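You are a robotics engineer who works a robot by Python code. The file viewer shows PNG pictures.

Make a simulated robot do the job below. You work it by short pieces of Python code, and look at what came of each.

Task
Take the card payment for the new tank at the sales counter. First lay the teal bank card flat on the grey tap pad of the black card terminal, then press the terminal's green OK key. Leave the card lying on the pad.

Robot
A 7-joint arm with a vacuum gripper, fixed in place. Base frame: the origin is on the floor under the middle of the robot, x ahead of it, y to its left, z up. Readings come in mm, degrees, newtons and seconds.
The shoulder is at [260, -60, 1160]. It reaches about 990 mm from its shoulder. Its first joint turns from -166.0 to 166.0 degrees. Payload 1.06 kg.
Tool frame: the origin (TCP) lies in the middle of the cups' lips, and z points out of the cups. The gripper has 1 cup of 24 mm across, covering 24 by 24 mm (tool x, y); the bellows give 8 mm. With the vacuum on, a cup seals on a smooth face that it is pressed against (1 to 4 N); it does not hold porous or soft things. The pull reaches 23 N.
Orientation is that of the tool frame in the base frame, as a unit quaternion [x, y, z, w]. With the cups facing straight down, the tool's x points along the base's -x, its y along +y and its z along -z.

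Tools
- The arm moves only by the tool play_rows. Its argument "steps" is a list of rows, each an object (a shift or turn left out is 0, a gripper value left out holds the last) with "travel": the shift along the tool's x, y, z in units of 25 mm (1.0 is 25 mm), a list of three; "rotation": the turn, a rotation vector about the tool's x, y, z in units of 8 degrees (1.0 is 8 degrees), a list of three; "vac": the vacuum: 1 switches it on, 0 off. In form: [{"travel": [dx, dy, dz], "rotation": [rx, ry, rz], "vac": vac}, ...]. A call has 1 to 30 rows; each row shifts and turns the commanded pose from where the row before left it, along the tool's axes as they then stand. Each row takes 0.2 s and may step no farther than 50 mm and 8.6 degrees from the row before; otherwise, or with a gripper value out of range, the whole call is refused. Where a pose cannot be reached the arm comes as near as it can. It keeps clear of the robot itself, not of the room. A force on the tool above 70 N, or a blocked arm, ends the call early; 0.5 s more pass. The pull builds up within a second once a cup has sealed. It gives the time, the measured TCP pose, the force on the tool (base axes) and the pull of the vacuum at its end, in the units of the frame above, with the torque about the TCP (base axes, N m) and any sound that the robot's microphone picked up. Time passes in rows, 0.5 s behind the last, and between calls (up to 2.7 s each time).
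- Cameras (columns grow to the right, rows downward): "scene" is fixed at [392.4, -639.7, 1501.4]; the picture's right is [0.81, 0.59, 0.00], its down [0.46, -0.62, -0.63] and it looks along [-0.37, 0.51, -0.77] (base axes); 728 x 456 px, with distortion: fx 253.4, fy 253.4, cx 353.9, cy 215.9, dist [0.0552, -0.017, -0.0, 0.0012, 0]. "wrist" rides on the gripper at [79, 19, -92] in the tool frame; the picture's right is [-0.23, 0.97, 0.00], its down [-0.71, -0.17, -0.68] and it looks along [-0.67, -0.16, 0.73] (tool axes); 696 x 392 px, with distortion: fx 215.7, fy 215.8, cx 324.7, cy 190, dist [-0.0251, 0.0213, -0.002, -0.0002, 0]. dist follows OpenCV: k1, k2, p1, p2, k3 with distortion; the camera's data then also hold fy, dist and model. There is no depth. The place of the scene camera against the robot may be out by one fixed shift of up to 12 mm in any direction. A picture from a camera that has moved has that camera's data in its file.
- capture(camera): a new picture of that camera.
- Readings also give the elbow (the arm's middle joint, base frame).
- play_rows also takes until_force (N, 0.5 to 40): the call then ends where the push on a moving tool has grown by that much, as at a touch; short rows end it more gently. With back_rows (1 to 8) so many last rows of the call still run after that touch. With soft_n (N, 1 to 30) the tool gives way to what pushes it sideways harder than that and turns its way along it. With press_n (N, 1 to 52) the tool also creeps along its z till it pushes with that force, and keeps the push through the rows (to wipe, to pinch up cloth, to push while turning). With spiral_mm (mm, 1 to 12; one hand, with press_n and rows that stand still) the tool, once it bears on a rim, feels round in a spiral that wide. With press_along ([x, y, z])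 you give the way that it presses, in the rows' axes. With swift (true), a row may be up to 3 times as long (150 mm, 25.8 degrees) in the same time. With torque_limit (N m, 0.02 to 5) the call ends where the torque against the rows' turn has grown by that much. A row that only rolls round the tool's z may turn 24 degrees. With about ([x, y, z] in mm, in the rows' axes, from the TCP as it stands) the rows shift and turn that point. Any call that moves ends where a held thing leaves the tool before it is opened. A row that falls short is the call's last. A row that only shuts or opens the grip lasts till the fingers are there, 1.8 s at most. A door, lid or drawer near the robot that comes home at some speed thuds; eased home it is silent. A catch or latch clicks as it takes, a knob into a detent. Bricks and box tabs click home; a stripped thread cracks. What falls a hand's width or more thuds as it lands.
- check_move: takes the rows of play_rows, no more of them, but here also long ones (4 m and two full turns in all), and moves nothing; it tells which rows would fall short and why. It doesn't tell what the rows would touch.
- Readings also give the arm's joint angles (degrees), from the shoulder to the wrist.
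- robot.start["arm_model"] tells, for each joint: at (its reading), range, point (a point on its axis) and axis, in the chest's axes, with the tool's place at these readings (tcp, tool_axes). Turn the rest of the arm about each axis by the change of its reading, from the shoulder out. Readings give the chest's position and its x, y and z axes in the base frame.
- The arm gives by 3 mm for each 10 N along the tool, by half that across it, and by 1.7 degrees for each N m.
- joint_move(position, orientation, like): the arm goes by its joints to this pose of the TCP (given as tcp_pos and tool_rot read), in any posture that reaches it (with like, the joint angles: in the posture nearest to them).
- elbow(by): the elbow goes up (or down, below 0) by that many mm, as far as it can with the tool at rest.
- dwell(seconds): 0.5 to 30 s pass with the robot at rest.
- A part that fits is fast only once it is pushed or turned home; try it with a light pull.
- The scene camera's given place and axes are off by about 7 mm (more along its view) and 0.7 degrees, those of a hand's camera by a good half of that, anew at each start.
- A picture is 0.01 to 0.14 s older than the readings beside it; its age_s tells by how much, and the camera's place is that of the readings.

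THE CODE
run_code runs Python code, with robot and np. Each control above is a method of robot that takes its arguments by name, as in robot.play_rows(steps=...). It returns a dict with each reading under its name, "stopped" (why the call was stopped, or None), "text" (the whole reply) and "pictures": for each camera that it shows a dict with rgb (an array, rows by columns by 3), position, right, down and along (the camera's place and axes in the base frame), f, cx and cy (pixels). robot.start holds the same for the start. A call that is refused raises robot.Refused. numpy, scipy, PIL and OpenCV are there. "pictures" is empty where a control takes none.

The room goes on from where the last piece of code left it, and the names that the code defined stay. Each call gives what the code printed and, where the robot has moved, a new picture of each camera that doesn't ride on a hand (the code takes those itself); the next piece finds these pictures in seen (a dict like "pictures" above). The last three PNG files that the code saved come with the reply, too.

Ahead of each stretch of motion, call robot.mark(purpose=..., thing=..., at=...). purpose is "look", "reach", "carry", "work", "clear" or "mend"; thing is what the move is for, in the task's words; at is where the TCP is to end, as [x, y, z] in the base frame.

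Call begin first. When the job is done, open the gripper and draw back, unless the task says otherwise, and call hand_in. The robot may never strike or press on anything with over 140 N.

Request:
begin()

```text
The code runs in /workdir/runs/start0.
time: 0.0
tcp_pos: [-102.5, -504.8, 1219.2]
tool_rot: [0.0, 1.0, 0.001, 0.0]
contact_force: [-0.7, 0.0, 0.3]
moment: [-0.01, 0.01, -0.04]
pull: 0.0
joint angles: [122.6, 25.5, 0.1, 86.2, -0.1, 68.3, -122.5]
elbow: [144.1, -240.7, 1514.6]
chest position: [260.3, -1.1, 1158.6]
chest axes: [[1.0, 0.0002, -0.0005], [-0.0002, 1.0, 0.001], [0.0005, -0.001, 1.0]]
at 0 s; pictures: scene
```

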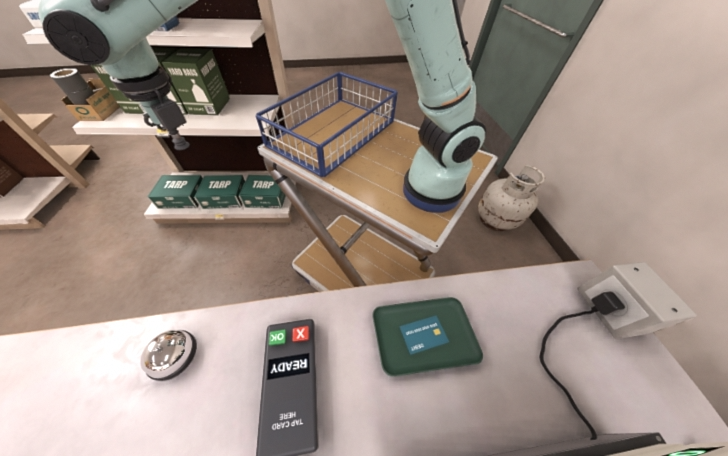

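```python
from PIL import Image
import cv2
s=robot.start
for k,v in s.items():
    if k not in('pictures',): print(k, v)
sc=robot.capture(camera='scene'); wr=robot.capture(camera='wrist')
print(sc.keys())
S0=sc['pictures']['scene']; W0=wr['pictures']['wrist']
for p in (S0,W0):
    print({k:v for k,v in p.items() if k!='rgb'})
Image.fromarray(S0['rgb']).resize((1456,912),Image.LANCZOS).save('s0.png')
Image.fromarray(W0['rgb']).resize((1392,784),Image.LANCZOS).save('w0.png')
Image.fromarray(S0['rgb'][280:456,230:510]).resize((1400,880),Image.LANCZOS).save('s0c.png')
```

```text
stopped None
text time: 0.0
tcp_pos: [-102.5, -504.8, 1219.2]
tool_rot: [0.0, 1.0, 0.001, 0.0]
contact_force: [-0.7, 0.0, 0.3]
moment: [-0.01, 0.01, -0.04]
pull: 0.0
joint angles: [122.6, 25.5, 0.1, 86.2, -0.1, 68.3, -122.5]
elbow: [144.1, -240.7, 1514.6]
chest position: [260.3, -1.1, 1158.6]
chest axes: [[1.0, 0.0002, -0.0005], [-0.0002, 1.0, 0.001], [0.0005, -0.001, 1.0]]
time 0.0
tcp_pos [-102.5, -504.8, 1219.2]
tool_rot [0.0, 1.0, 0.001, 0.0]
contact_force [-0.7, 0.0, 0.3]
moment [-0.01, 0.01, -0.04]
pull 0.0
joint angles [122.6, 25.5, 0.1, 86.2, -0.1, 68.3, -122.5]
elbow [144.1, -240.7, 1514.6]
chest position [260.3, -1.1, 1158.6]
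chest axes [[1.0, 0.0002, -0.0005], [-0.0002, 1.0, 0.001], [0.0005, -0.001, 1.0]]
arm_model {'at': [122.61, 25.53, 0.12, 86.2, -0.06, 68.27, -122.49], 'range': [[-164.0, 164.0], [-84.0, 118.0], [-147.0, 147.0], [2.0, 147.0], [-164.0, 164.0], [-115.0, 115.0], [-172.0, 172.0]], 'point': [[-0.5, -58.9, -149.5], [-0.5, -58.8, 0.5], [-29.4, -103.7, 112.5], [-115.9, -238.6, 356.6], [-182.3, -342.9, 350.0], [-364.0, -501.8, 257.8], [-364.0, -501.9, 187.8]], 'axis': [[0.0005, -0.001, -1.0], [0.8424, -0.5389, 0.0009], [-0.2327, -0.3622, 0.9026], [0.8434, -0.5373, 0.0019], [-0.4986, -0.784, -0.3697], [0.8436, -0.537, 0.0009], [0.0004, -0.0011, -1.0]], 'slides': [False, False, False, False, False, False, False], 'tcp': [-364.0, -502.0, 59.8], 'tool_axes': [[-1.0, -0.0002, -0.0004], [-0.0002, 1.0, -0.0011], [0.0004, -0.0011, -1.0]]}
dict_keys(['stopped', 'text', 'taken', 'pictures'])
{'position': array([ 392.4, -639.7, 1501.4]), 'right': array([0.8071, 0.5903, 0.    ]), 'down': array([ 0.4562, -0.6237, -0.6348]), 'along': array([-0.3747,  0.5124, -0.7727]), 'f': 253.4, 'cx': 353.9, 'cy': 215.9, 'fy': 253.4, 'dist': array([ 0.0552, -0.017 , -0.    ,  0.0012,  0.    ]), 'model': 'radial', 'age_s': 0.12}
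{'position': array([-180.1, -485.3, 1312.2]), 'right': array([2.353e-01, 9.719e-01, 4.000e-04]), 'down': array([ 0.7085, -0.1718,  0.6845]), 'along': array([ 0.6653, -0.1608, -0.729 ]), 'f': 215.7, 'cx': 324.7, 'cy': 190.0, 'fy': 215.8, 'dist': array([-0.0251,  0.0213, -0.002 , -0.0002,  0.    ]), 'model': 'radial', 'age_s': 0.131}
at 0 s; pictures: s0.png, w0.png, s0c.png
```

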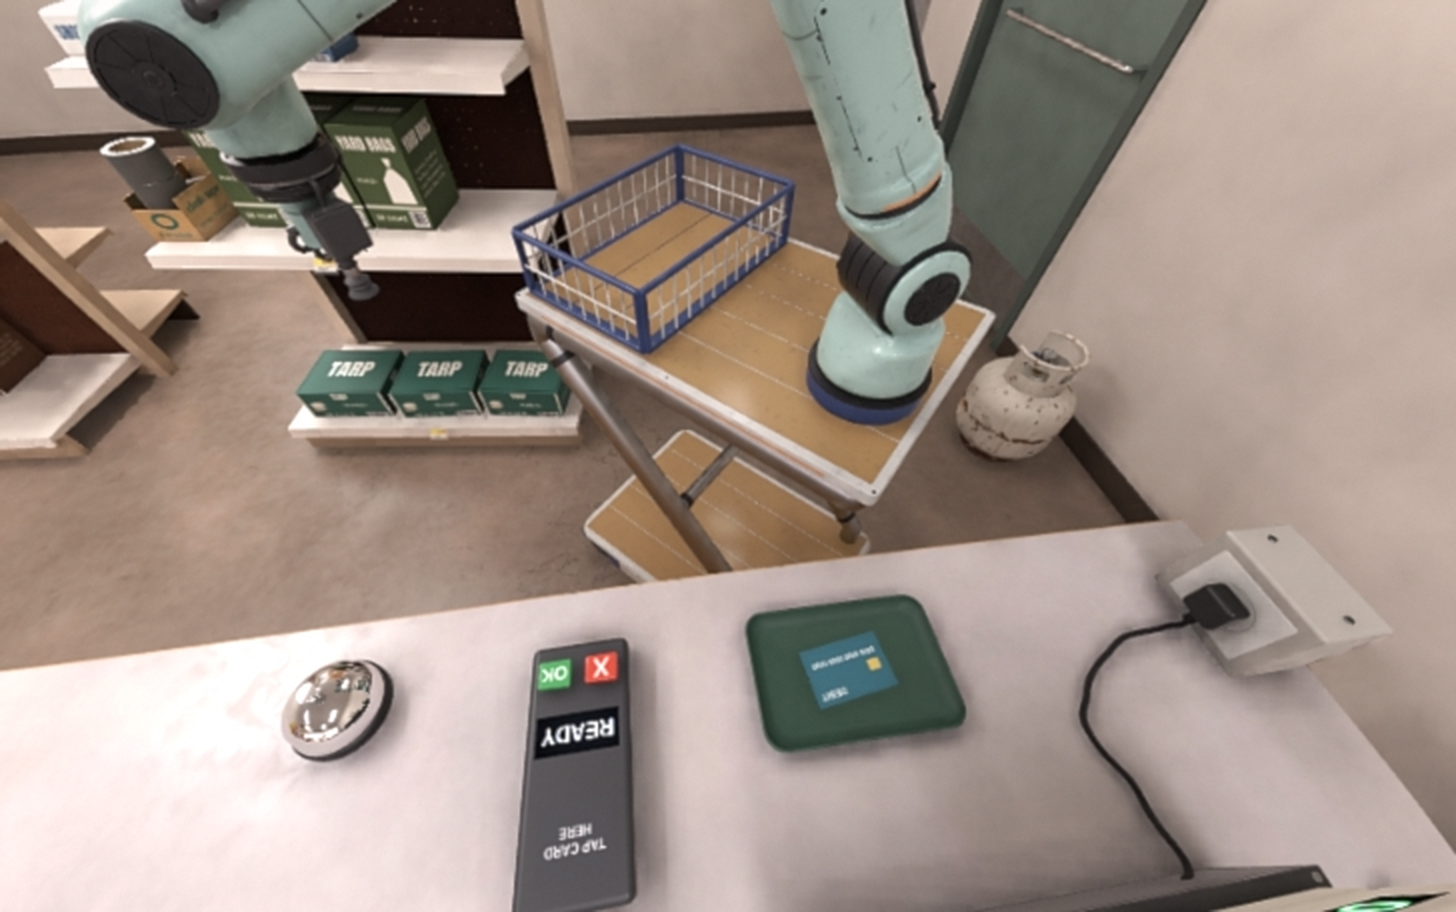

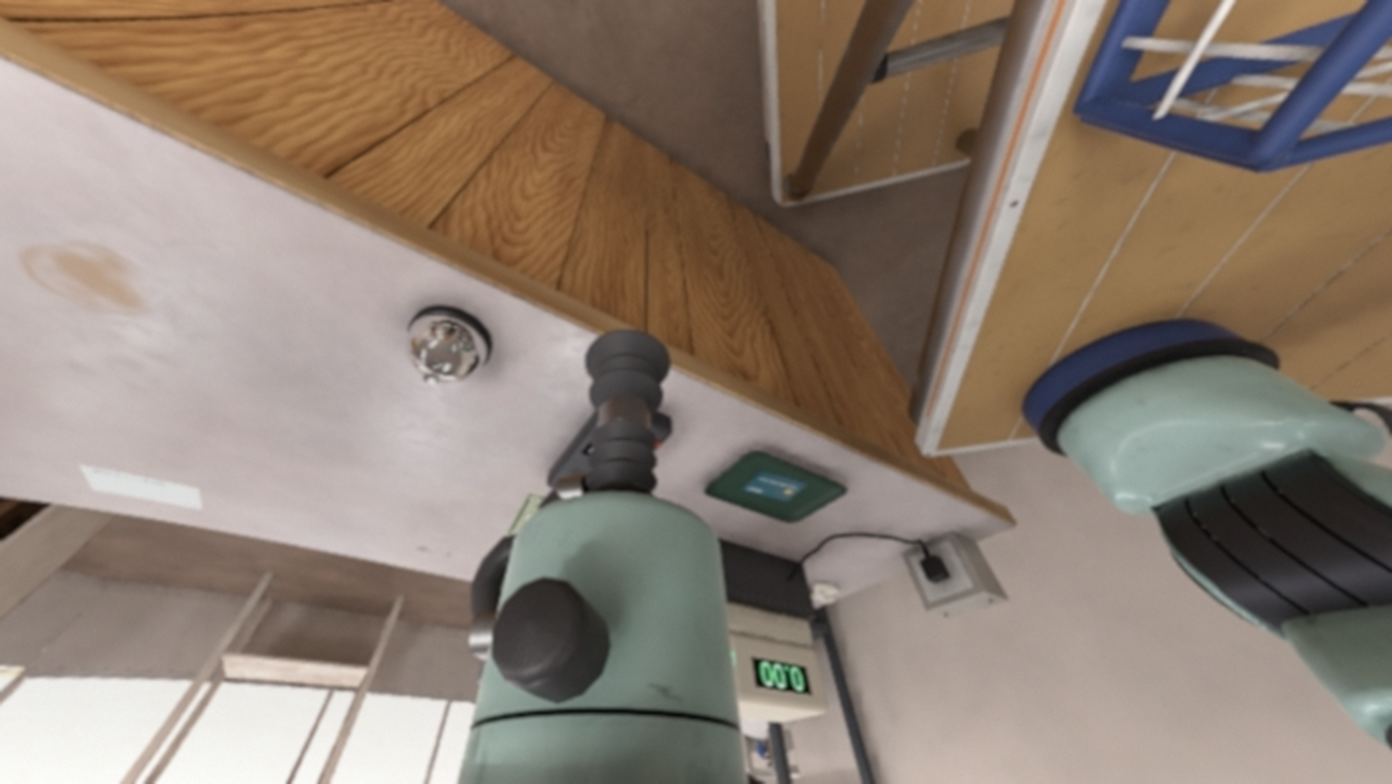

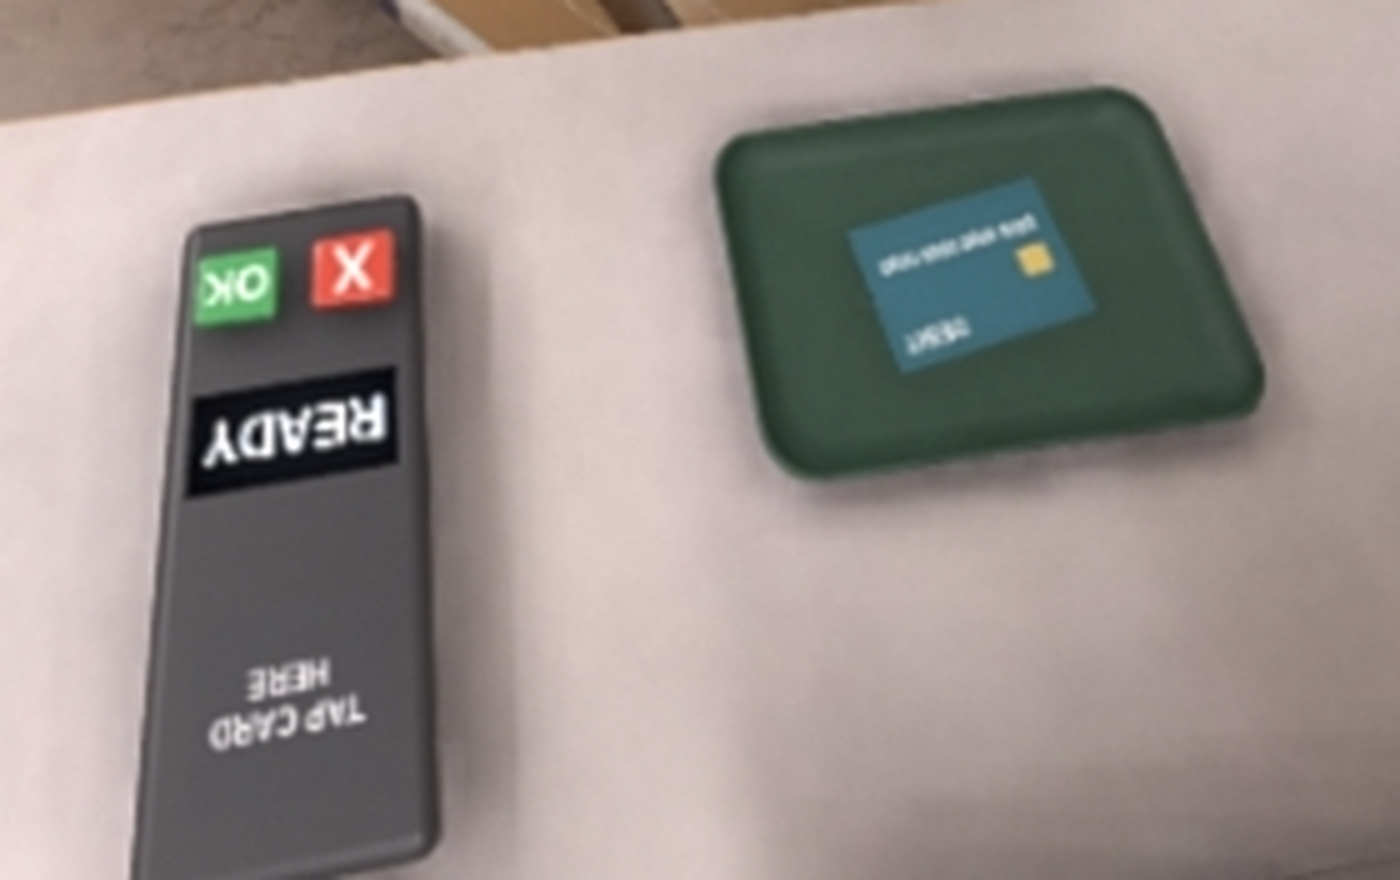

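```python
from scipy.spatial.transform import Rotation as Rot
def K(p): return np.array([[p['f'],0,p['cx']],[0,p.get('fy',p['f']),p['cy']],[0,0,1.]])
def Rc(p): return np.array([p['right'],p['down'],p['along']]).T
def ray(p,uv):
    n=cv2.undistortPointsIter(np.array([[uv]],float),K(p),np.array(p['dist'],float),None,None,(3,100,1e-9))[0,0]
    d=Rc(p)@np.array([n[0],n[1],1]); return np.array(p['position'],float),d/np.linalg.norm(d)
def onz(p,uv,z):
    o,d=ray(p,uv); return o+d*(z-o[2])/d[2]
def proj(p,X):
    X=np.atleast_2d(np.array(X,float)); c=(X-p['position'])@Rc(p)
    return cv2.projectPoints(c,np.zeros(3),np.zeros(3),K(p),np.array(p['dist'],float))[0][:,0]
def tri(*obs):
    A=np.zeros((3,3));b=np.zeros(3);rs=[]
    for p,uv in obs:
        o,d=ray(p,uv);M=np.eye(3)-np.outer(d,d);A+=M;b+=M@o;rs.append((o,M))
    X=np.linalg.solve(A,b); return X,[round(float(np.linalg.norm(M@(X-o))),1) for o,M in rs]
def crop(p,x0,y0,x1,y1,k,name):
    im=p['rgb'] if isinstance(p,dict) else p
    Image.fromarray(np.clip(im[y0:y1,x0:x1],0,255).astype(np.uint8)).resize(((x1-x0)*k,(y1-y0)*k),Image.BICUBIC).save(name)
def avg(cam,n=8):
    ps=[robot.capture(camera=cam)['pictures'][cam] for i in range(n)]
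    p=dict(ps[-1]); p['rgb']=np.mean([q['rgb'].astype(float) for q in ps],0).round().astype(np.uint8); return p
np.set_printoptions(precision=1,suppress=True)
S0=avg('scene',5);W0=avg('wrist',5)
crop(W0,260,190,440,290,8,'w0c.png')
crop(S0,360,285,500,385,10,'s0a.png')
crop(S0,235,310,345,456,7,'s0b.png')
print(robot.capture(camera='scene')['text'])
```

```text
taken
at 0 s; pictures: w0c.png, s0a.png, s0b.png
```

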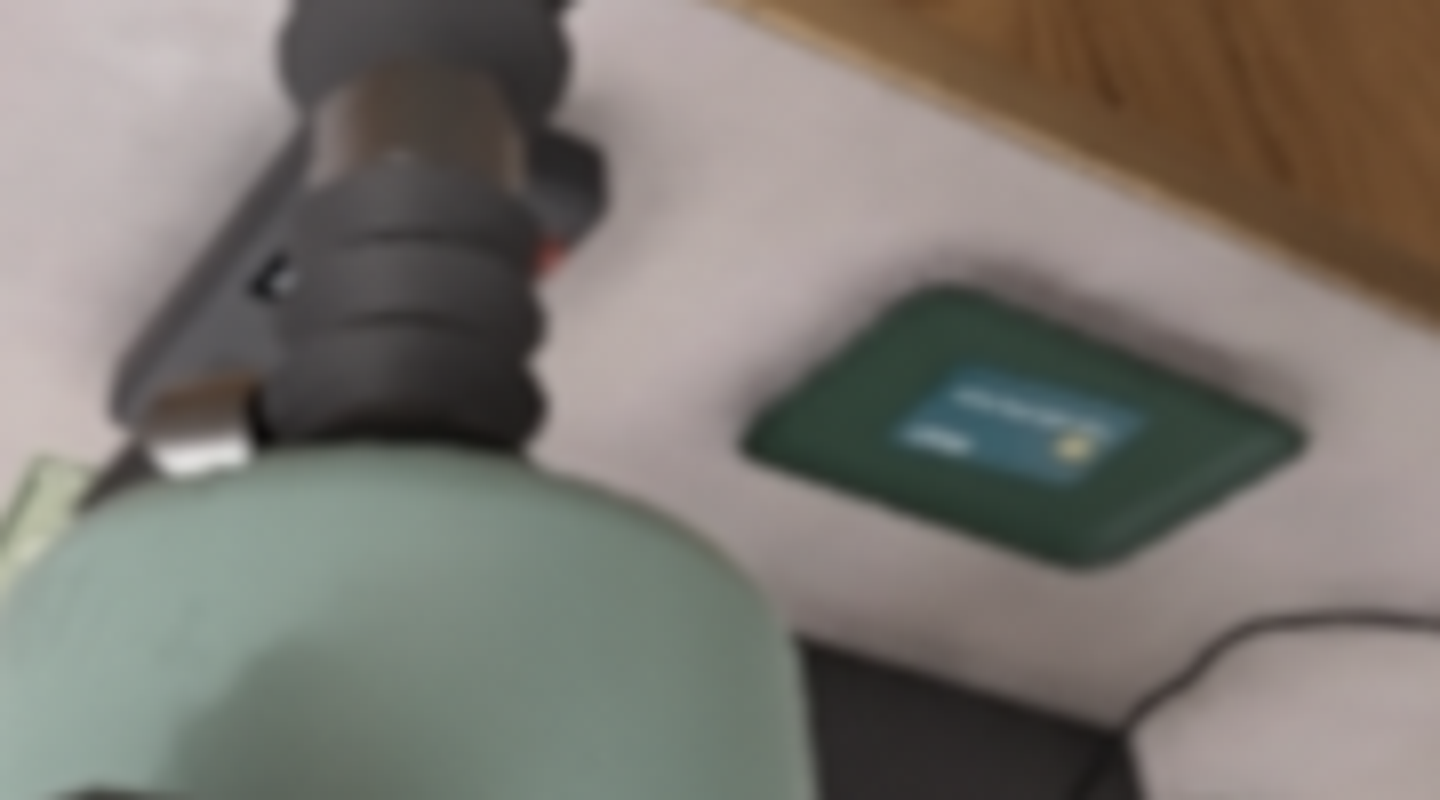

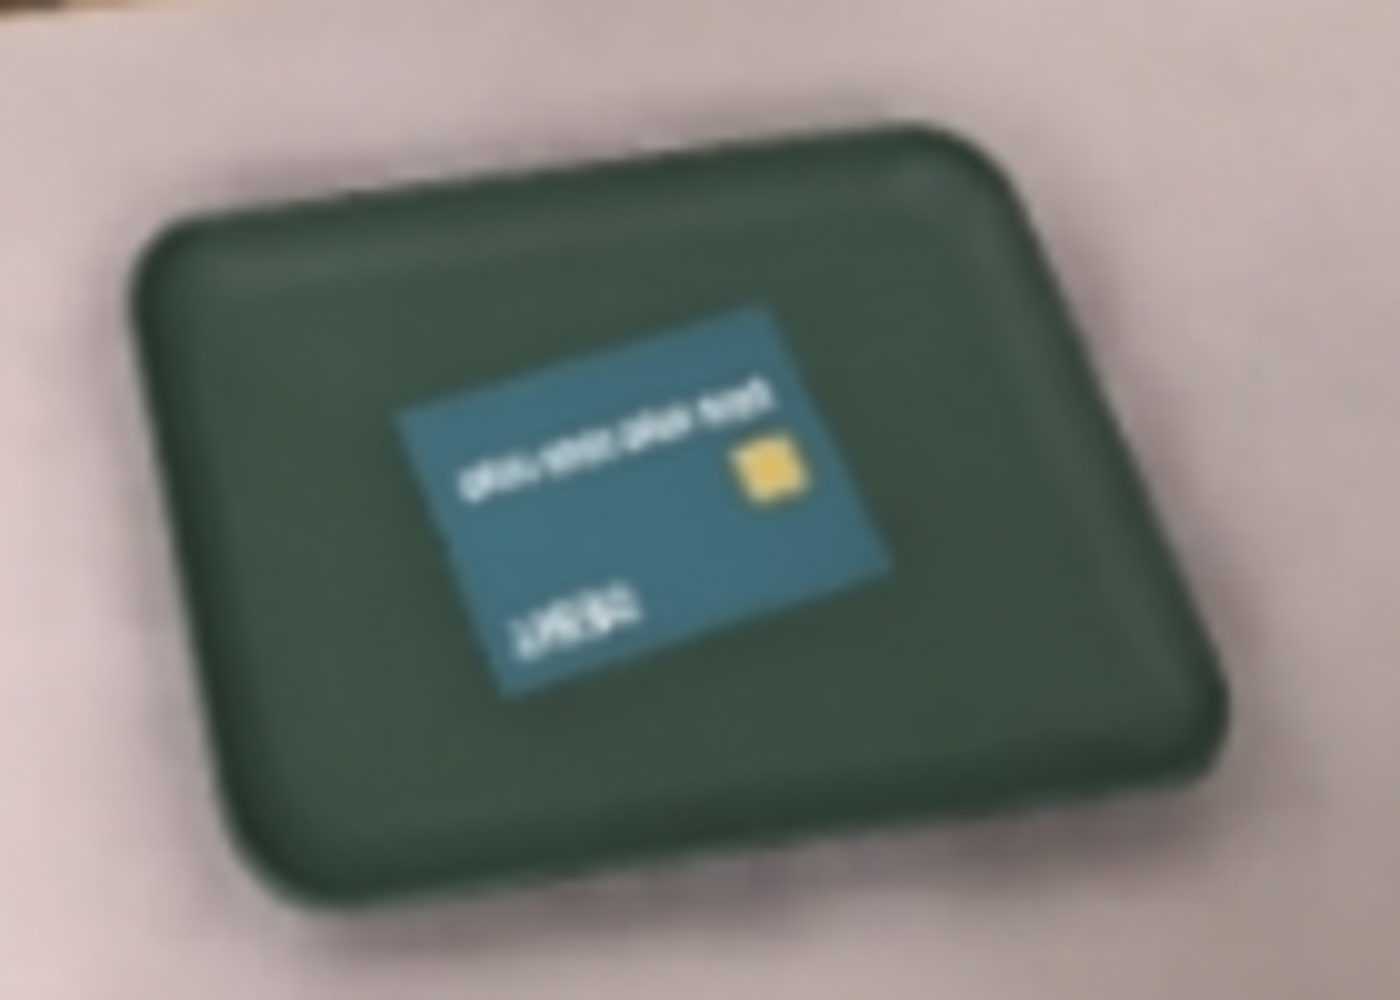

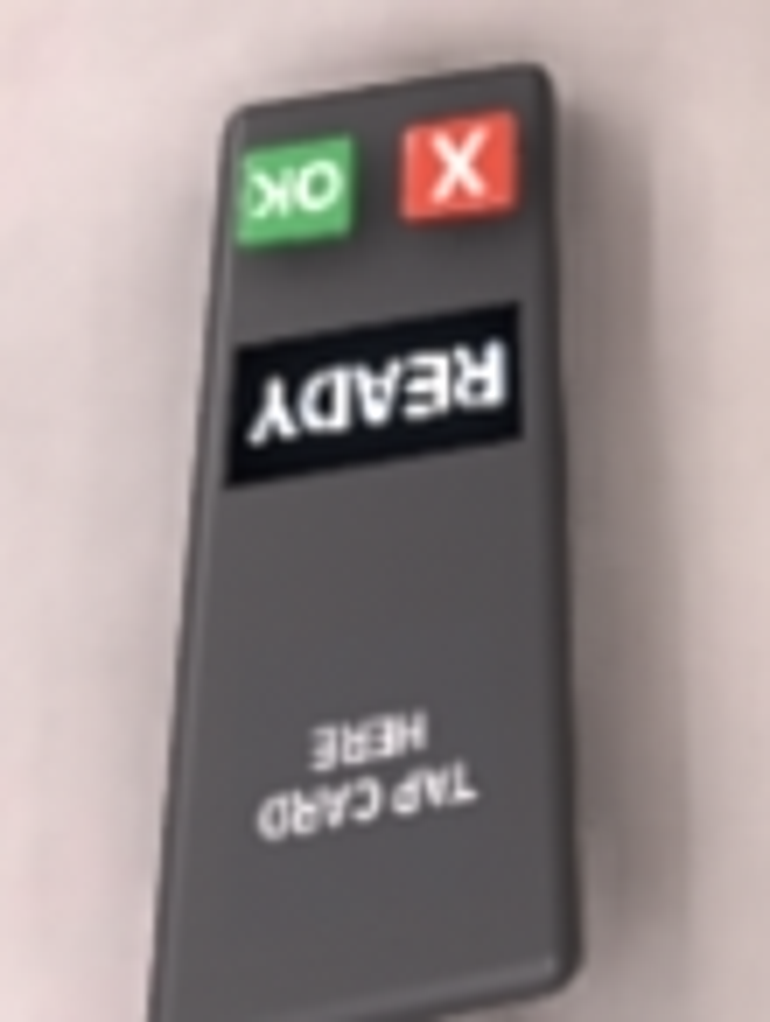

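```python
def c2(x0,y0,k): return lambda u,v:(x0+u/k-.5,y0+v/k-.5)
a=c2(360,285,10); w=c2(260,190,8); b=c2(235,310,7)
print('chip',tri((S0,a(769,468)),(W0,w(1073,447))))
cs=[a(392,413),a(765,301),a(895,569),a(505,700)]
cw=[w(955,362),w(1150,410),w(1075,490),w(888,440)]
P=[]
for u,v in zip(cs,cw):
    r=tri((S0,u),(W0,v));print(r);P.append(r[0])
for z in (960,980,1000,1020,1040):
    Q=np.array([onz(S0,u,z) for u in cs]); print(z,Q.mean(0),np.linalg.norm(Q-np.roll(Q,-1,0),axis=1), np.degrees(np.arctan2(*(Q[1]-Q[0]+Q[2]-Q[3])[[1,0]])))
print('screen corner',tri((S0,b(224,490)),(W0,w(248,290))))
print('plug',tri((S0,(608,303)),(W0,(467,283))))
print('counter corner',tri((S0,(591,260)),(W0,(507,263))))
print('cup in scene',proj(S0,[-102.5,-504.8,1219.2]))
for z in (1000,1020,1040):
    print(z)
    for n,uv in dict(ok=b(296,190),x=b(459,165),tl=b(228,108),tr=b(548,62),br=b(578,975),bl=b(145,1060),txt=b(368,775),s1=b(238,348),s2=b(521,302),s3=b(522,436),s4=b(224,490)).items(): print('  ',n,onz(S0,uv,z))
```

```text
chip (array([ 439.3, -414.8,  941.4]), [1.4, 1.4])
(array([ 371.8, -454. ,  941.5]), [0.7, 0.7])
(array([ 424.8, -384.1,  939. ]), [0.4, 0.4])
(array([ 467.1, -416.5,  943.3]), [2.9, 2.9])
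(array([ 415.7, -484.9,  942.1]), [1.5, 1.5])
960 [ 418.8 -442.8  960. ] [82.8 52.  82.  52.9] 52.36014135873898
980 [ 417.8 -450.   980. ] [79.7 50.1 78.9 50.9] 52.36014135873898
1000 [ 416.9 -457.3 1000. ] [76.7 48.2 75.9 49. ] 52.36014135873898
1020 [ 415.9 -464.6 1020. ] [73.6 46.3 72.9 47. ] 52.36014135873898
1040 [ 414.9 -471.9 1040. ] [70.6 44.3 69.9 45.1] 52.36014135873898
screen corner (array([ 230.8, -675.4,  973. ]), [0.6, 0.6])
plug (array([ 686. , -172.4,  980.9]), [3.0, 3.0])
counter corner (array([673.8, -20.2, 928.3]), [4.7, 4.7])
cup in scene [[178.6 144.2]]
1000
   ok [ 203.8 -619.9 1000. ]
   x [ 233.9 -590.9 1000. ]
   tl [ 173.9 -616.6 1000. ]
   tr [ 235.3 -557.9 1000. ]
   br [ 361.2 -686.9 1000. ]
   bl [ 299.3 -746.7 1000. ]
   txt [ 303.7 -690.2 1000. ]
   s1 [ 219.1 -652.7 1000. ]
   s2 [ 268.8 -604.7 1000. ]
   s3 [ 288.4 -625.4 1000. ]
   s4 [ 238.8 -674.1 1000. ]
1020
   ok [ 211.3 -620.7 1020. ]
   x [ 240.2 -592.8 1020. ]
   tl [ 182.6 -617.5 1020. ]
   tr [ 241.5 -561.2 1020. ]
   br [ 362.4 -685.  1020. ]
   bl [ 303.  -742.4 1020. ]
   txt [ 307.2 -688.2 1020. ]
   s1 [ 226.  -652.2 1020. ]
   s2 [ 273.8 -606.1 1020. ]
   s3 [ 292.6 -626.  1020. ]
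   s4 [ 244.9 -672.8 1020. ]
1040
   ok [ 218.8 -621.5 1040. ]
   x [ 246.5 -594.8 1040. ]
   tl [ 191.3 -618.4 1040. ]
   tr [ 247.8 -564.4 1040. ]
   br [ 363.7 -683.2 1040. ]
   bl [ 306.7 -738.2 1040. ]
   txt [ 310.8 -686.2 1040. ]
   s1 [ 232.9 -651.6 1040. ]
   s2 [ 278.7 -607.5 1040. ]
   s3 [ 296.7 -626.5 1040. ]
   s4 [ 251.1 -671.4 1040. ]
at 0 s; pictures: none, as the robot has not moved
```

```python
def ortho(p,c,z,ang,wx,wy,k):
    ex=np.array([np.cos(np.radians(ang)),np.sin(np.radians(ang)),0]);ey=np.array([ex[1],-ex[0],0])
    u,v=np.meshgrid((np.arange(int(wx*k))-wx*k/2)/k,(np.arange(int(wy*k))-wy*k/2)/k)
    X=np.array([c[0],c[1],z])+u[...,None]*ex+v[...,None]*ey
    cc=(X-p['position'])@Rc(p); x=cc[...,0]/cc[...,2];y=cc[...,1]/cc[...,2];r2=x*x+y*y;k1,k2,p1,p2,k3=p['dist']
    f=1+k1*r2+k2*r2*r2
    xd=x*f+2*p1*x*y+p2*(r2+2*x*x);yd=y*f+p1*(r2+2*y*y)+2*p2*x*y
    im=cv2.remap(p['rgb'],(xd*p['f']+p['cx']).astype(np.float32),(yd*p['fy']+p['cy']).astype(np.float32),cv2.INTER_CUBIC)
    back=lambda uu,vv:np.array([c[0],c[1],z])+(uu-wx*k/2)/k*ex+(vv-wy*k/2)/k*ey
    return im,back
S0=avg('scene',16)
im,bk=ortho(S0,(262,-655),973,224,140,240,4)
e=np.clip((im.astype(float)-55)*4.5,0,255).astype(np.uint8)
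Image.fromarray(np.hstack([im,e])).save('o.png')
im2,bk2=ortho(S0,(350,-480),940,44,1000,700,1.2);Image.fromarray(im2).save('o2.png')
print(proj(W0,[392.4,-639.7,1501.4]))
crop(S0,130,80,230,170,8,'cup.png')
```

```text
[[308.6 773.8]]
at 0 s; pictures: o.png, o2.png, cup.png
```

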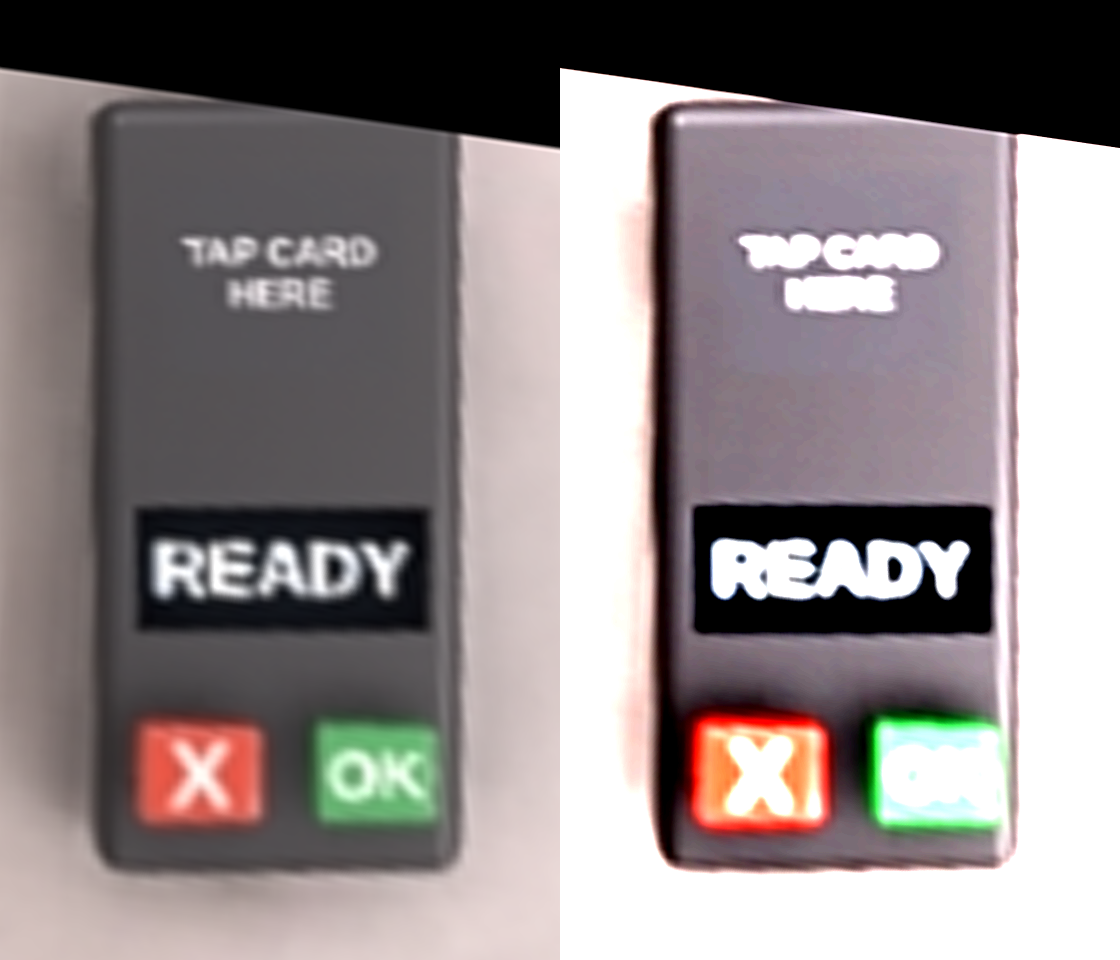

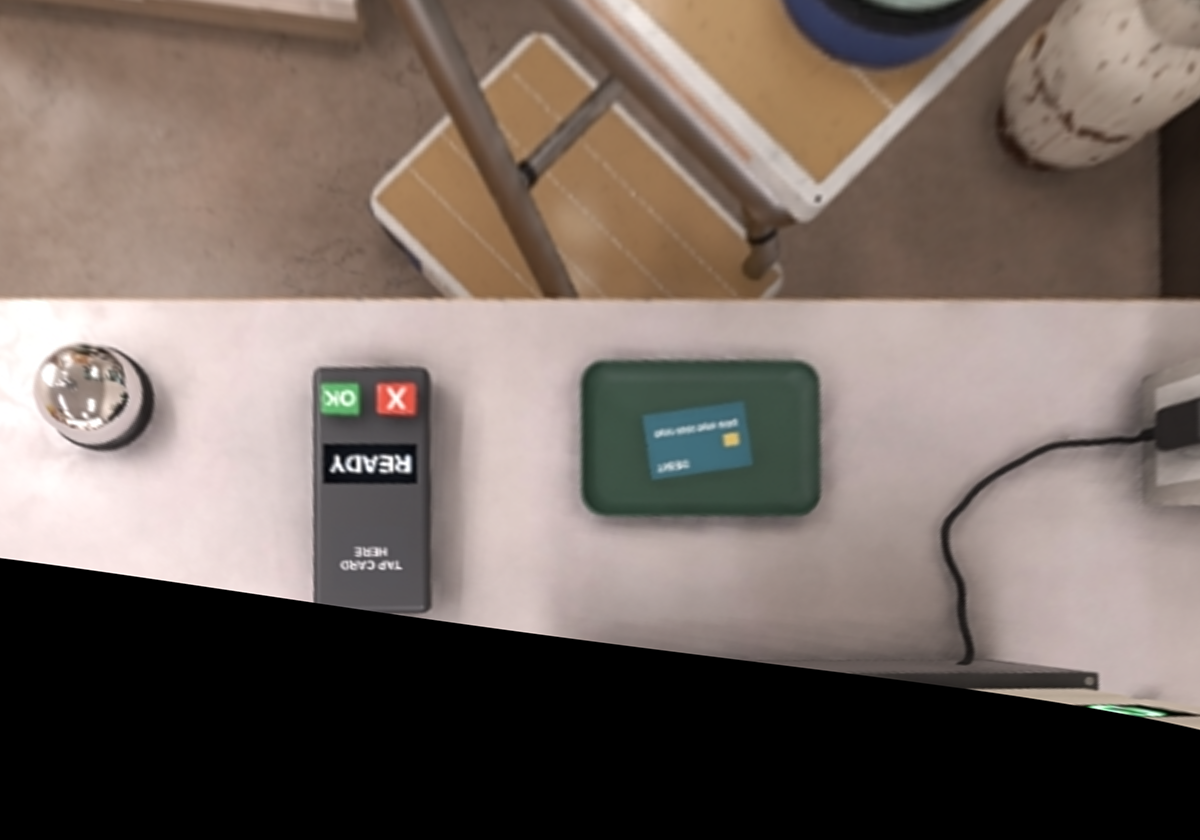

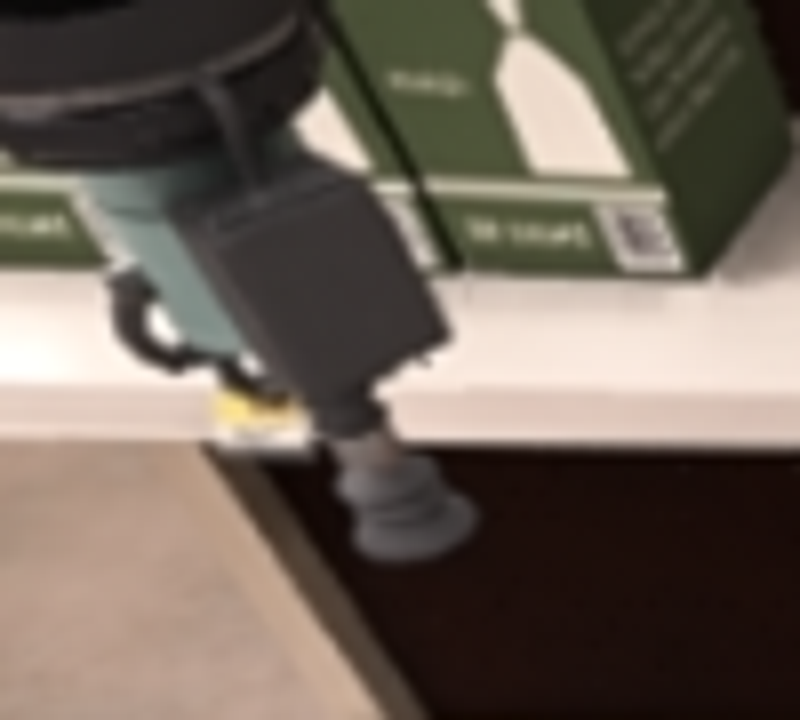

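```python
def Rdown(yaw): return Rot.from_euler('z',yaw,degrees=True)*Rot.from_quat([0,1,0,0])
last=dict(robot.start)
def pose(): return np.array(last['tcp_pos'],float),Rot.from_quat(last['tool_rot'])
def bez(P,t):
    P=[np.array(p,float) for p in P]
    while len(P)>1: P=[(1-t)*P[i]+t*P[i+1] for i in range(len(P)-1)]
    return P[0]
def rows_to(ctrl,R1,n,vac=None,p0=None,R0=None):
    if p0 is None: p0,R0=pose()
    pts=np.array([bez([p0]+list(ctrl),t) for t in np.linspace(0,1,400)])
    L=np.r_[0,np.cumsum(np.linalg.norm(np.diff(pts,axis=0),axis=1))]
    rv=(R0.inv()*R1).as_rotvec(); rows=[];p,R=p0,R0
    for i in range(1,n+1):
        t=i/n;s=t*t*(3-2*t)
        q=np.array([np.interp(s*L[-1],L,pts[:,j]) for j in range(3)]);Rn=R0*Rot.from_rotvec(rv*s)
        r={'travel':(R.inv().apply(q-p)/25).tolist(),'rotation':(np.degrees((R.inv()*Rn).as_rotvec())/8).tolist()}
        if vac is not None:r['vac']=vac
        rows.append(r);p,R=q,Rn
    return rows
def play(rows,**k):
    global last
    last=robot.play_rows(steps=rows,**k);print(last['text']);print('stopped:',last['stopped']);return last
H1=np.array([418,-438,1000.])
rows=rows_to([[400,-440,1130],H1],Rdown(-24),20,vac=0)
print(max(np.linalg.norm(r['travel']) for r in rows)*25)
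ck=robot.check_move(steps=rows);print(ck['text'])
```

```text
44.084632886434754
every row is in reach
at 0 s; pictures: scene
```

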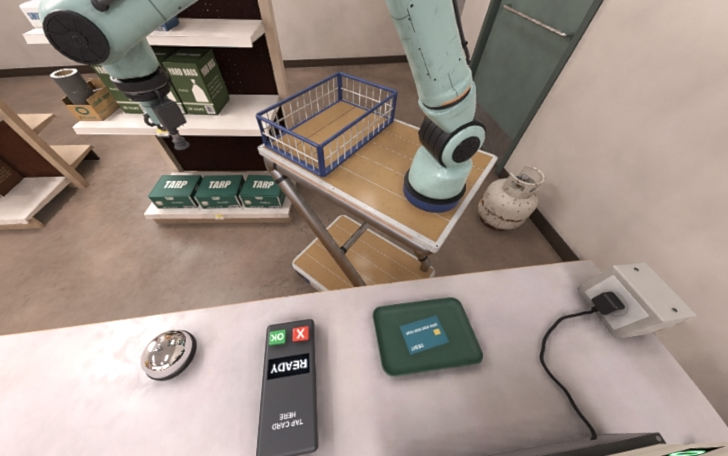

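```python
robot.mark(purpose='reach',thing='teal bank card',at=[420,-436,942])
play(rows)
W1=avg('wrist',6);S1=avg('scene',6);T1=pose()
Image.fromarray(W1['rgb']).resize((1392,784),Image.LANCZOS).save('w1.png')
crop(S1,360,285,500,385,10,'s1a.png')
```

```text
time: 5.0
tcp_pos: [417.4, -437.8, 1000.4]
tool_rot: [0.205, 0.979, -0.001, -0.002]
contact_force: [0.0, -1.0, 0.2]
moment: [0.0, 0.03, 0.0]
pull: 0.1
joint angles: [64.8, 24.8, 8.2, 131.8, -9.1, 23.9, -25.4]
elbow: [352.5, -247.2, 1519.4]
joints allow a turn about the tool's z of: [270.0, -200.0]
chest position: [260.8, -0.9, 1158.5]
chest axes: [[1.0, 0.0, -0.0009], [0.0, 1.0, 0.0009], [0.0009, -0.0009, 1.0]]
stopped: None
at 5 s; pictures: scene, w1.png, s1a.png
```

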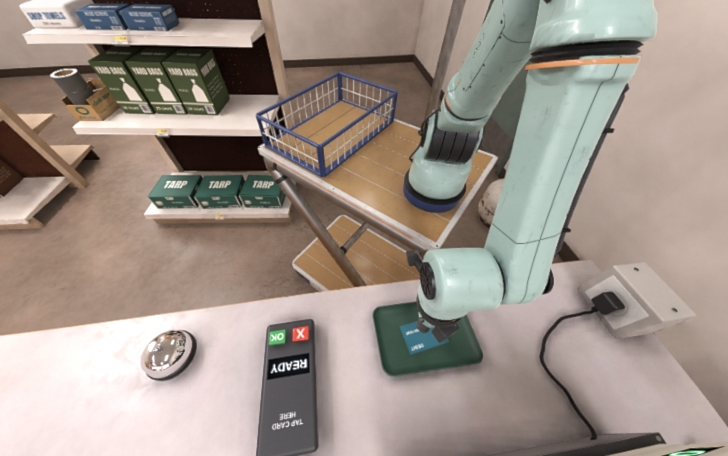

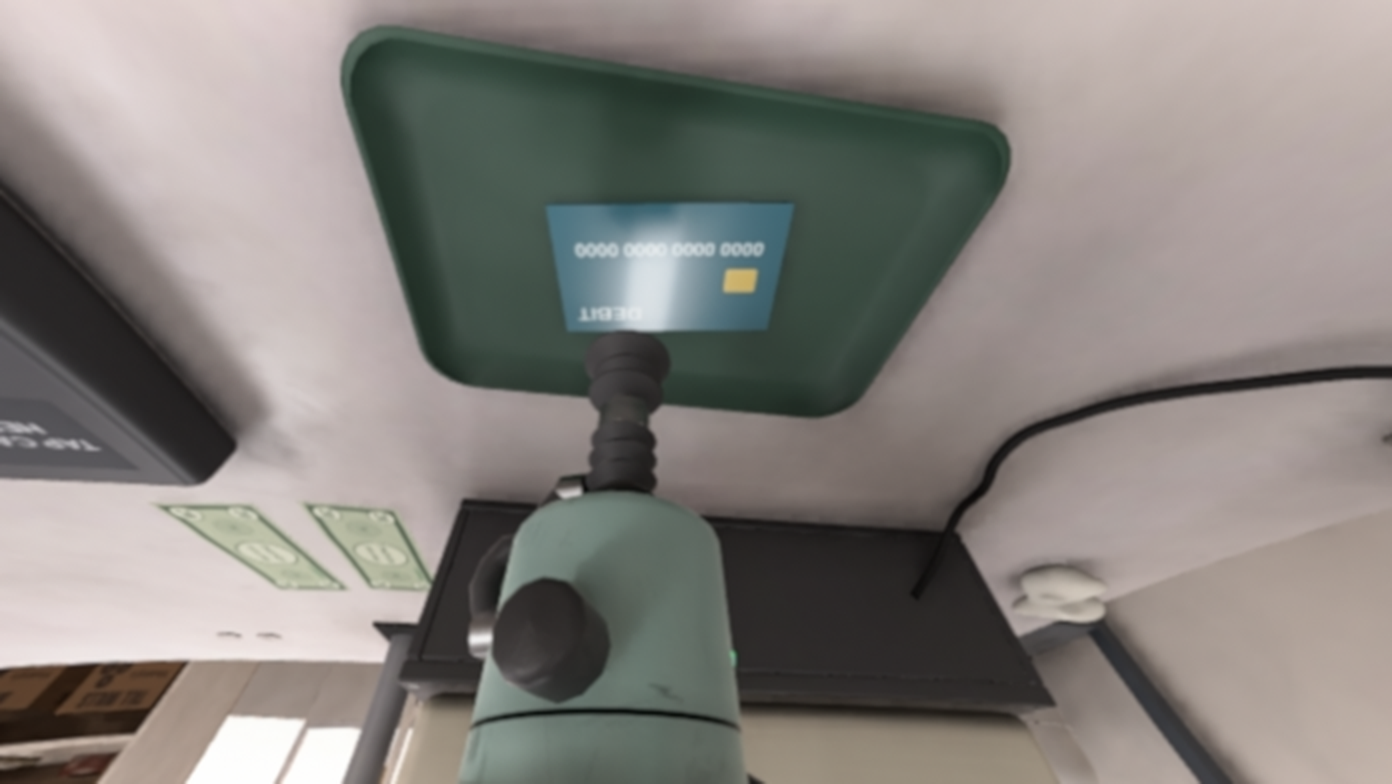

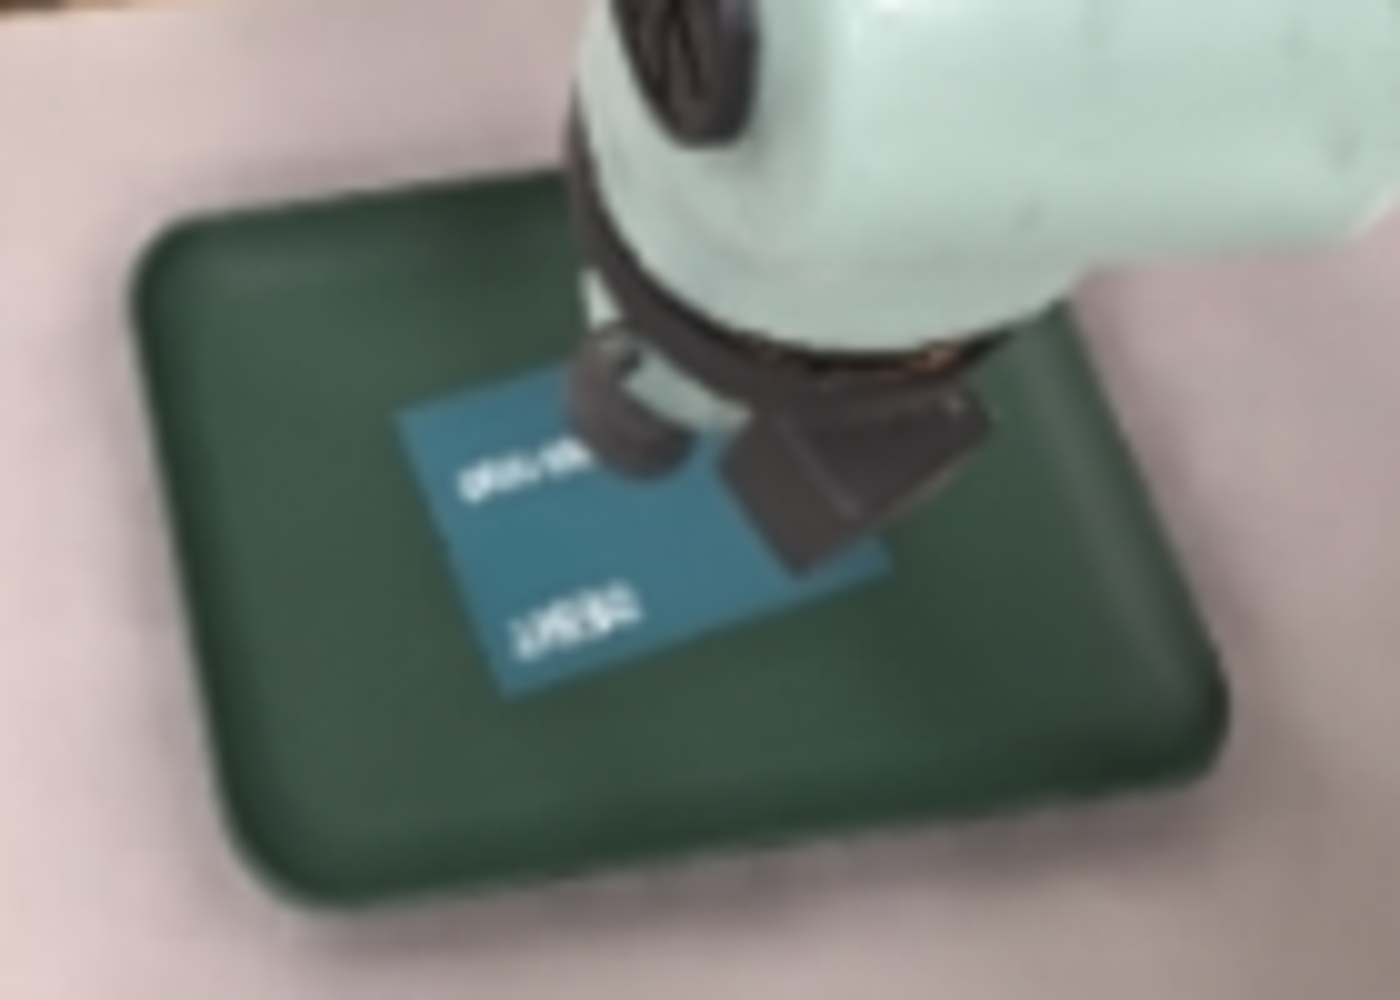

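```python
h=c2(0,0,2)
cw1=[h(546,205),h(795,202),h(767,330),h(567,331)]
for z in (936,940,944,948):
    Q=np.array([onz(W1,u,z) for u in cw1]); print(z,Q.mean(0),np.linalg.norm(Q-np.roll(Q,-1,0),axis=1), np.degrees(np.arctan2(*(Q[1]-Q[0]+Q[2]-Q[3])[[1,0]])))
for u,v,x in zip(cs,cw1,cw): print(tri((S0,u),(W1,v)),tri((W0,x),(W1,v)))
print('tcp in wrist',proj(W1,T1[0]))
k=10;x0,y0=280,150
im=np.array(Image.fromarray(W1['rgb'][y0:y0+80,x0:x0+70]).resize((700,800),Image.BICUBIC))
th=np.linspace(0,2*np.pi,60)
for q in proj(W1,T1[0]+T1[1].apply(np.c_[12*np.cos(th),12*np.sin(th),0*th])): cv2.circle(im,(int((q[0]+.5-x0)*k),int((q[1]+.5-y0)*k)),2,(255,0,0),-1)
Image.fromarray(im).save('cup.png')
crop(np.clip(W1['rgb']*1.8,0,255),0,150,140,260,9,'pad.png')
```

```text
936 [ 428.6 -434.3  936. ] [90.8 57.3 90.9 56.9] 53.32093650222621
940 [ 426.7 -433.1  940. ] [88.5 55.9 88.6 55.4] 53.3209365022262
944 [ 424.9 -431.9  944. ] [86.2 54.4 86.3 54. ] 53.32093650222622
948 [ 423.  -430.7  948. ] [83.9 53.  84.  52.6] 53.32093650222621
(array([ 374.9, -452.2,  941. ]), [3.2, 3.2]) (array([ 378.9, -454. ,  936.1]), [0.4, 0.4])
(array([ 426.8, -383.3,  942.5]), [3.4, 3.4]) (array([ 434.5, -381.3,  933.1]), [0.8, 0.8])
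(array([ 469.3, -416.3,  943.4]), [3.9, 3.9]) (array([ 474.4, -413.7,  940.9]), [0.6, 0.6])
(array([ 418.4, -485. ,  942. ]), [3.2, 3.2]) (array([ 421.7, -484.2,  939.8]), [1.1, 1.1])
tcp in wrist [[320.6 181.6]]
at 5 s; pictures: cup.png, pad.png
```

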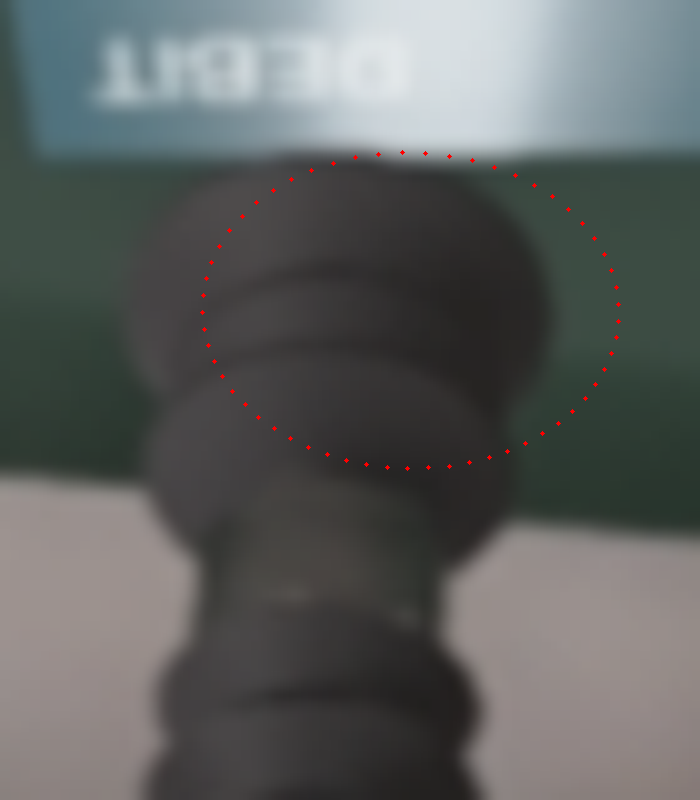

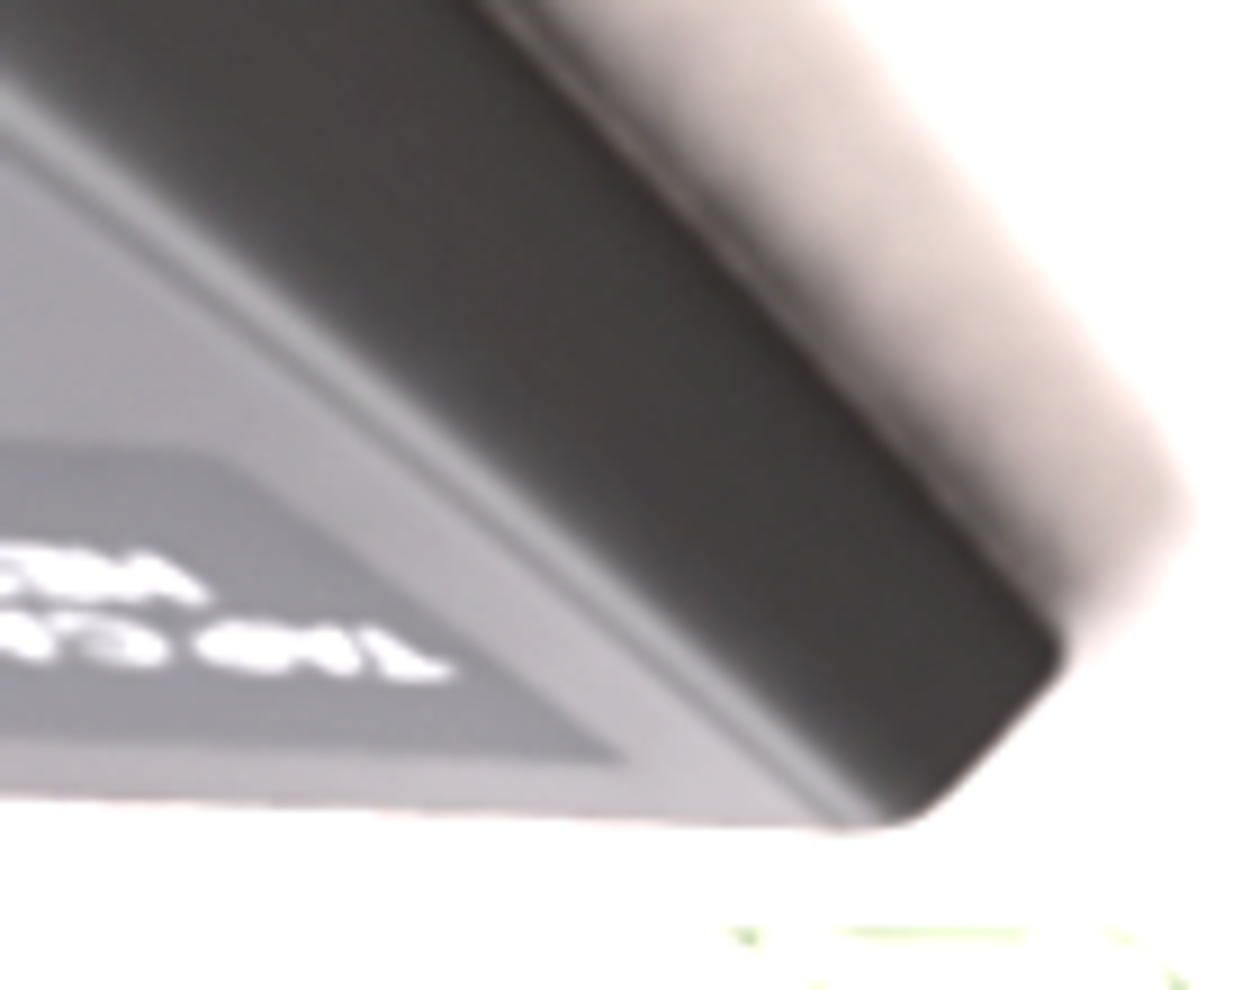

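```python
from scipy.optimize import least_squares
def adj(p,d):
    q=dict(p);R=Rc(p);q['position']=np.array(p['position'])+R@d[:3];R2=R@Rot.from_rotvec(np.radians(d[3:6])).as_matrix()
    q['right'],q['down'],q['along']=R2.T;return q
T0=(np.array(robot.start['tcp_pos']),Rot.from_quat(robot.start['tool_rot']))
pd=c2(0,150,9)
pts={f'c{i}':[('s',S0,cs[i],.4),('w',W0,cw[i],.8),('w',W1,cw1[i],.4)] for i in range(4)}
pts['chip']=[('s',S0,a(769,468),.3),('w',W0,w(1073,447),.4),('w',W1,h(740,281),.4)]
pts['scr4']=[('s',S0,b(224,490),.4),('w',W0,w(246,291),.8)]
pts['T']=[('s',S0,b(474,797),.6),('w',W1,pd(452,672),1.)]
pts['plug']=[('s',S0,(608,303),1.5),('w',W0,(467,283),1.5)]
known=[('s',S0,T0[0],(181.5,145.4),.6),('w',W1,T1[0],(313.5,181.9),.4)]
extra=[]
def solve():
    names=list(pts)
    x0=np.r_[np.zeros(12),np.concatenate([tri(*[(o[1],o[2]) for o in pts[n]])[0] for n in names])]
    def f(x):
        D={'s':x[:6],'w':x[6:12]};X=dict(zip(names,x[12:].reshape(-1,3)))
        r=list(x[:3]/7)+list(x[3:6]/.5)+list(x[6:9]/2.7)+list(x[9:12]/.3)
        for n in names:
            for c,p,uv,s in pts[n]: r+=list((proj(adj(p,D[c]),X[n])[0]-uv)/s)
        for c,p,P,uv,s in known: r+=list((proj(adj(p,D[c]),P)[0]-uv)/s)
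        C=np.array([X[f'c{i}'] for i in range(4)])
        r+=list((np.linalg.norm(C-np.roll(C,-1,0),axis=1)-[85.6,54,85.6,54])/.5)+list((np.r_[C[:,2],X['chip'][2]]-C[:,2].mean())/.2)
        for e in extra: r+=list(e(X))
        return np.array(r)
    res=least_squares(f,x0);x=res.x;sd=np.sqrt(np.diag(np.linalg.inv(res.jac.T@res.jac)))
    print('cost',res.cost,'n',len(res.fun)-len(x),'scene',x[:6].round(2).tolist(),'wrist',x[6:12].round(2).tolist())
    X=dict(zip(names,x[12:].reshape(-1,3)))
    for n,s in zip(names,sd[12:].reshape(-1,3)):print(n,X[n],s)
    return x[:6],x[6:12],X
DS,DW,X=solve()
C=np.array([X[f'c{i}'] for i in range(4)]);print(C.mean(0),np.degrees(np.arctan2(*(C[1]-C[0]+C[2]-C[3])[[1,0]])))
zt=X['T'][2]
for n,uv in dict(padnear=pd(222,452),padfar=pd(635,765)).items(): print(n,onz(adj(W1,DW),uv,zt))
for n,uv in dict(ok=b(296,190),txt=b(368,775),s1=b(238,348),s2=b(521,302),s3=b(522,436),s4=b(224,490)).items(): print('  ',n,onz(adj(S0,DS),uv,zt))
```

```text
cost 11.107445065459302 n 31 scene [8.11, -0.75, -9.33, 0.38, -0.3, -0.91] wrist [3.61, -1.16, -0.96, -0.48, 0.21, 0.09]
c0 [ 379.7 -446.3  945.3] [1.1 1.  1.7]
c1 [ 430.9 -377.4  945.3] [1.2 1.  1.7]
c2 [ 474.3 -410.   945.4] [1.2 1.1 1.7]
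c3 [ 423.  -478.8  945.3] [1.1 1.1 1.7]
chip [ 446.4 -407.6  945.3] [1.2 1.  1.7]
scr4 [ 238.9 -673.8  972.2] [1.3 1.5 2.8]
T [ 331.2 -678.1  971.9] [1.1 1.7 2.3]
plug [ 689.4 -164.3  990.4] [5.1 6.  6.5]
[ 427.  -428.1  945.3] 53.35223045006611
padnear [ 311.8 -651.   971.9]
padfar [ 346.6 -685.6  971.9]
   ok [ 200.2 -616.4  971.9]
   txt [ 308.5 -690.1  971.9]
   s1 [ 217.3 -651.3  971.9]
   s2 [ 269.6 -599.1  971.9]
   s3 [ 290.9 -620.9  971.9]
   s4 [ 238.8 -673.9  971.9]
at 5 s; pictures: none, as the robot has not moved
```

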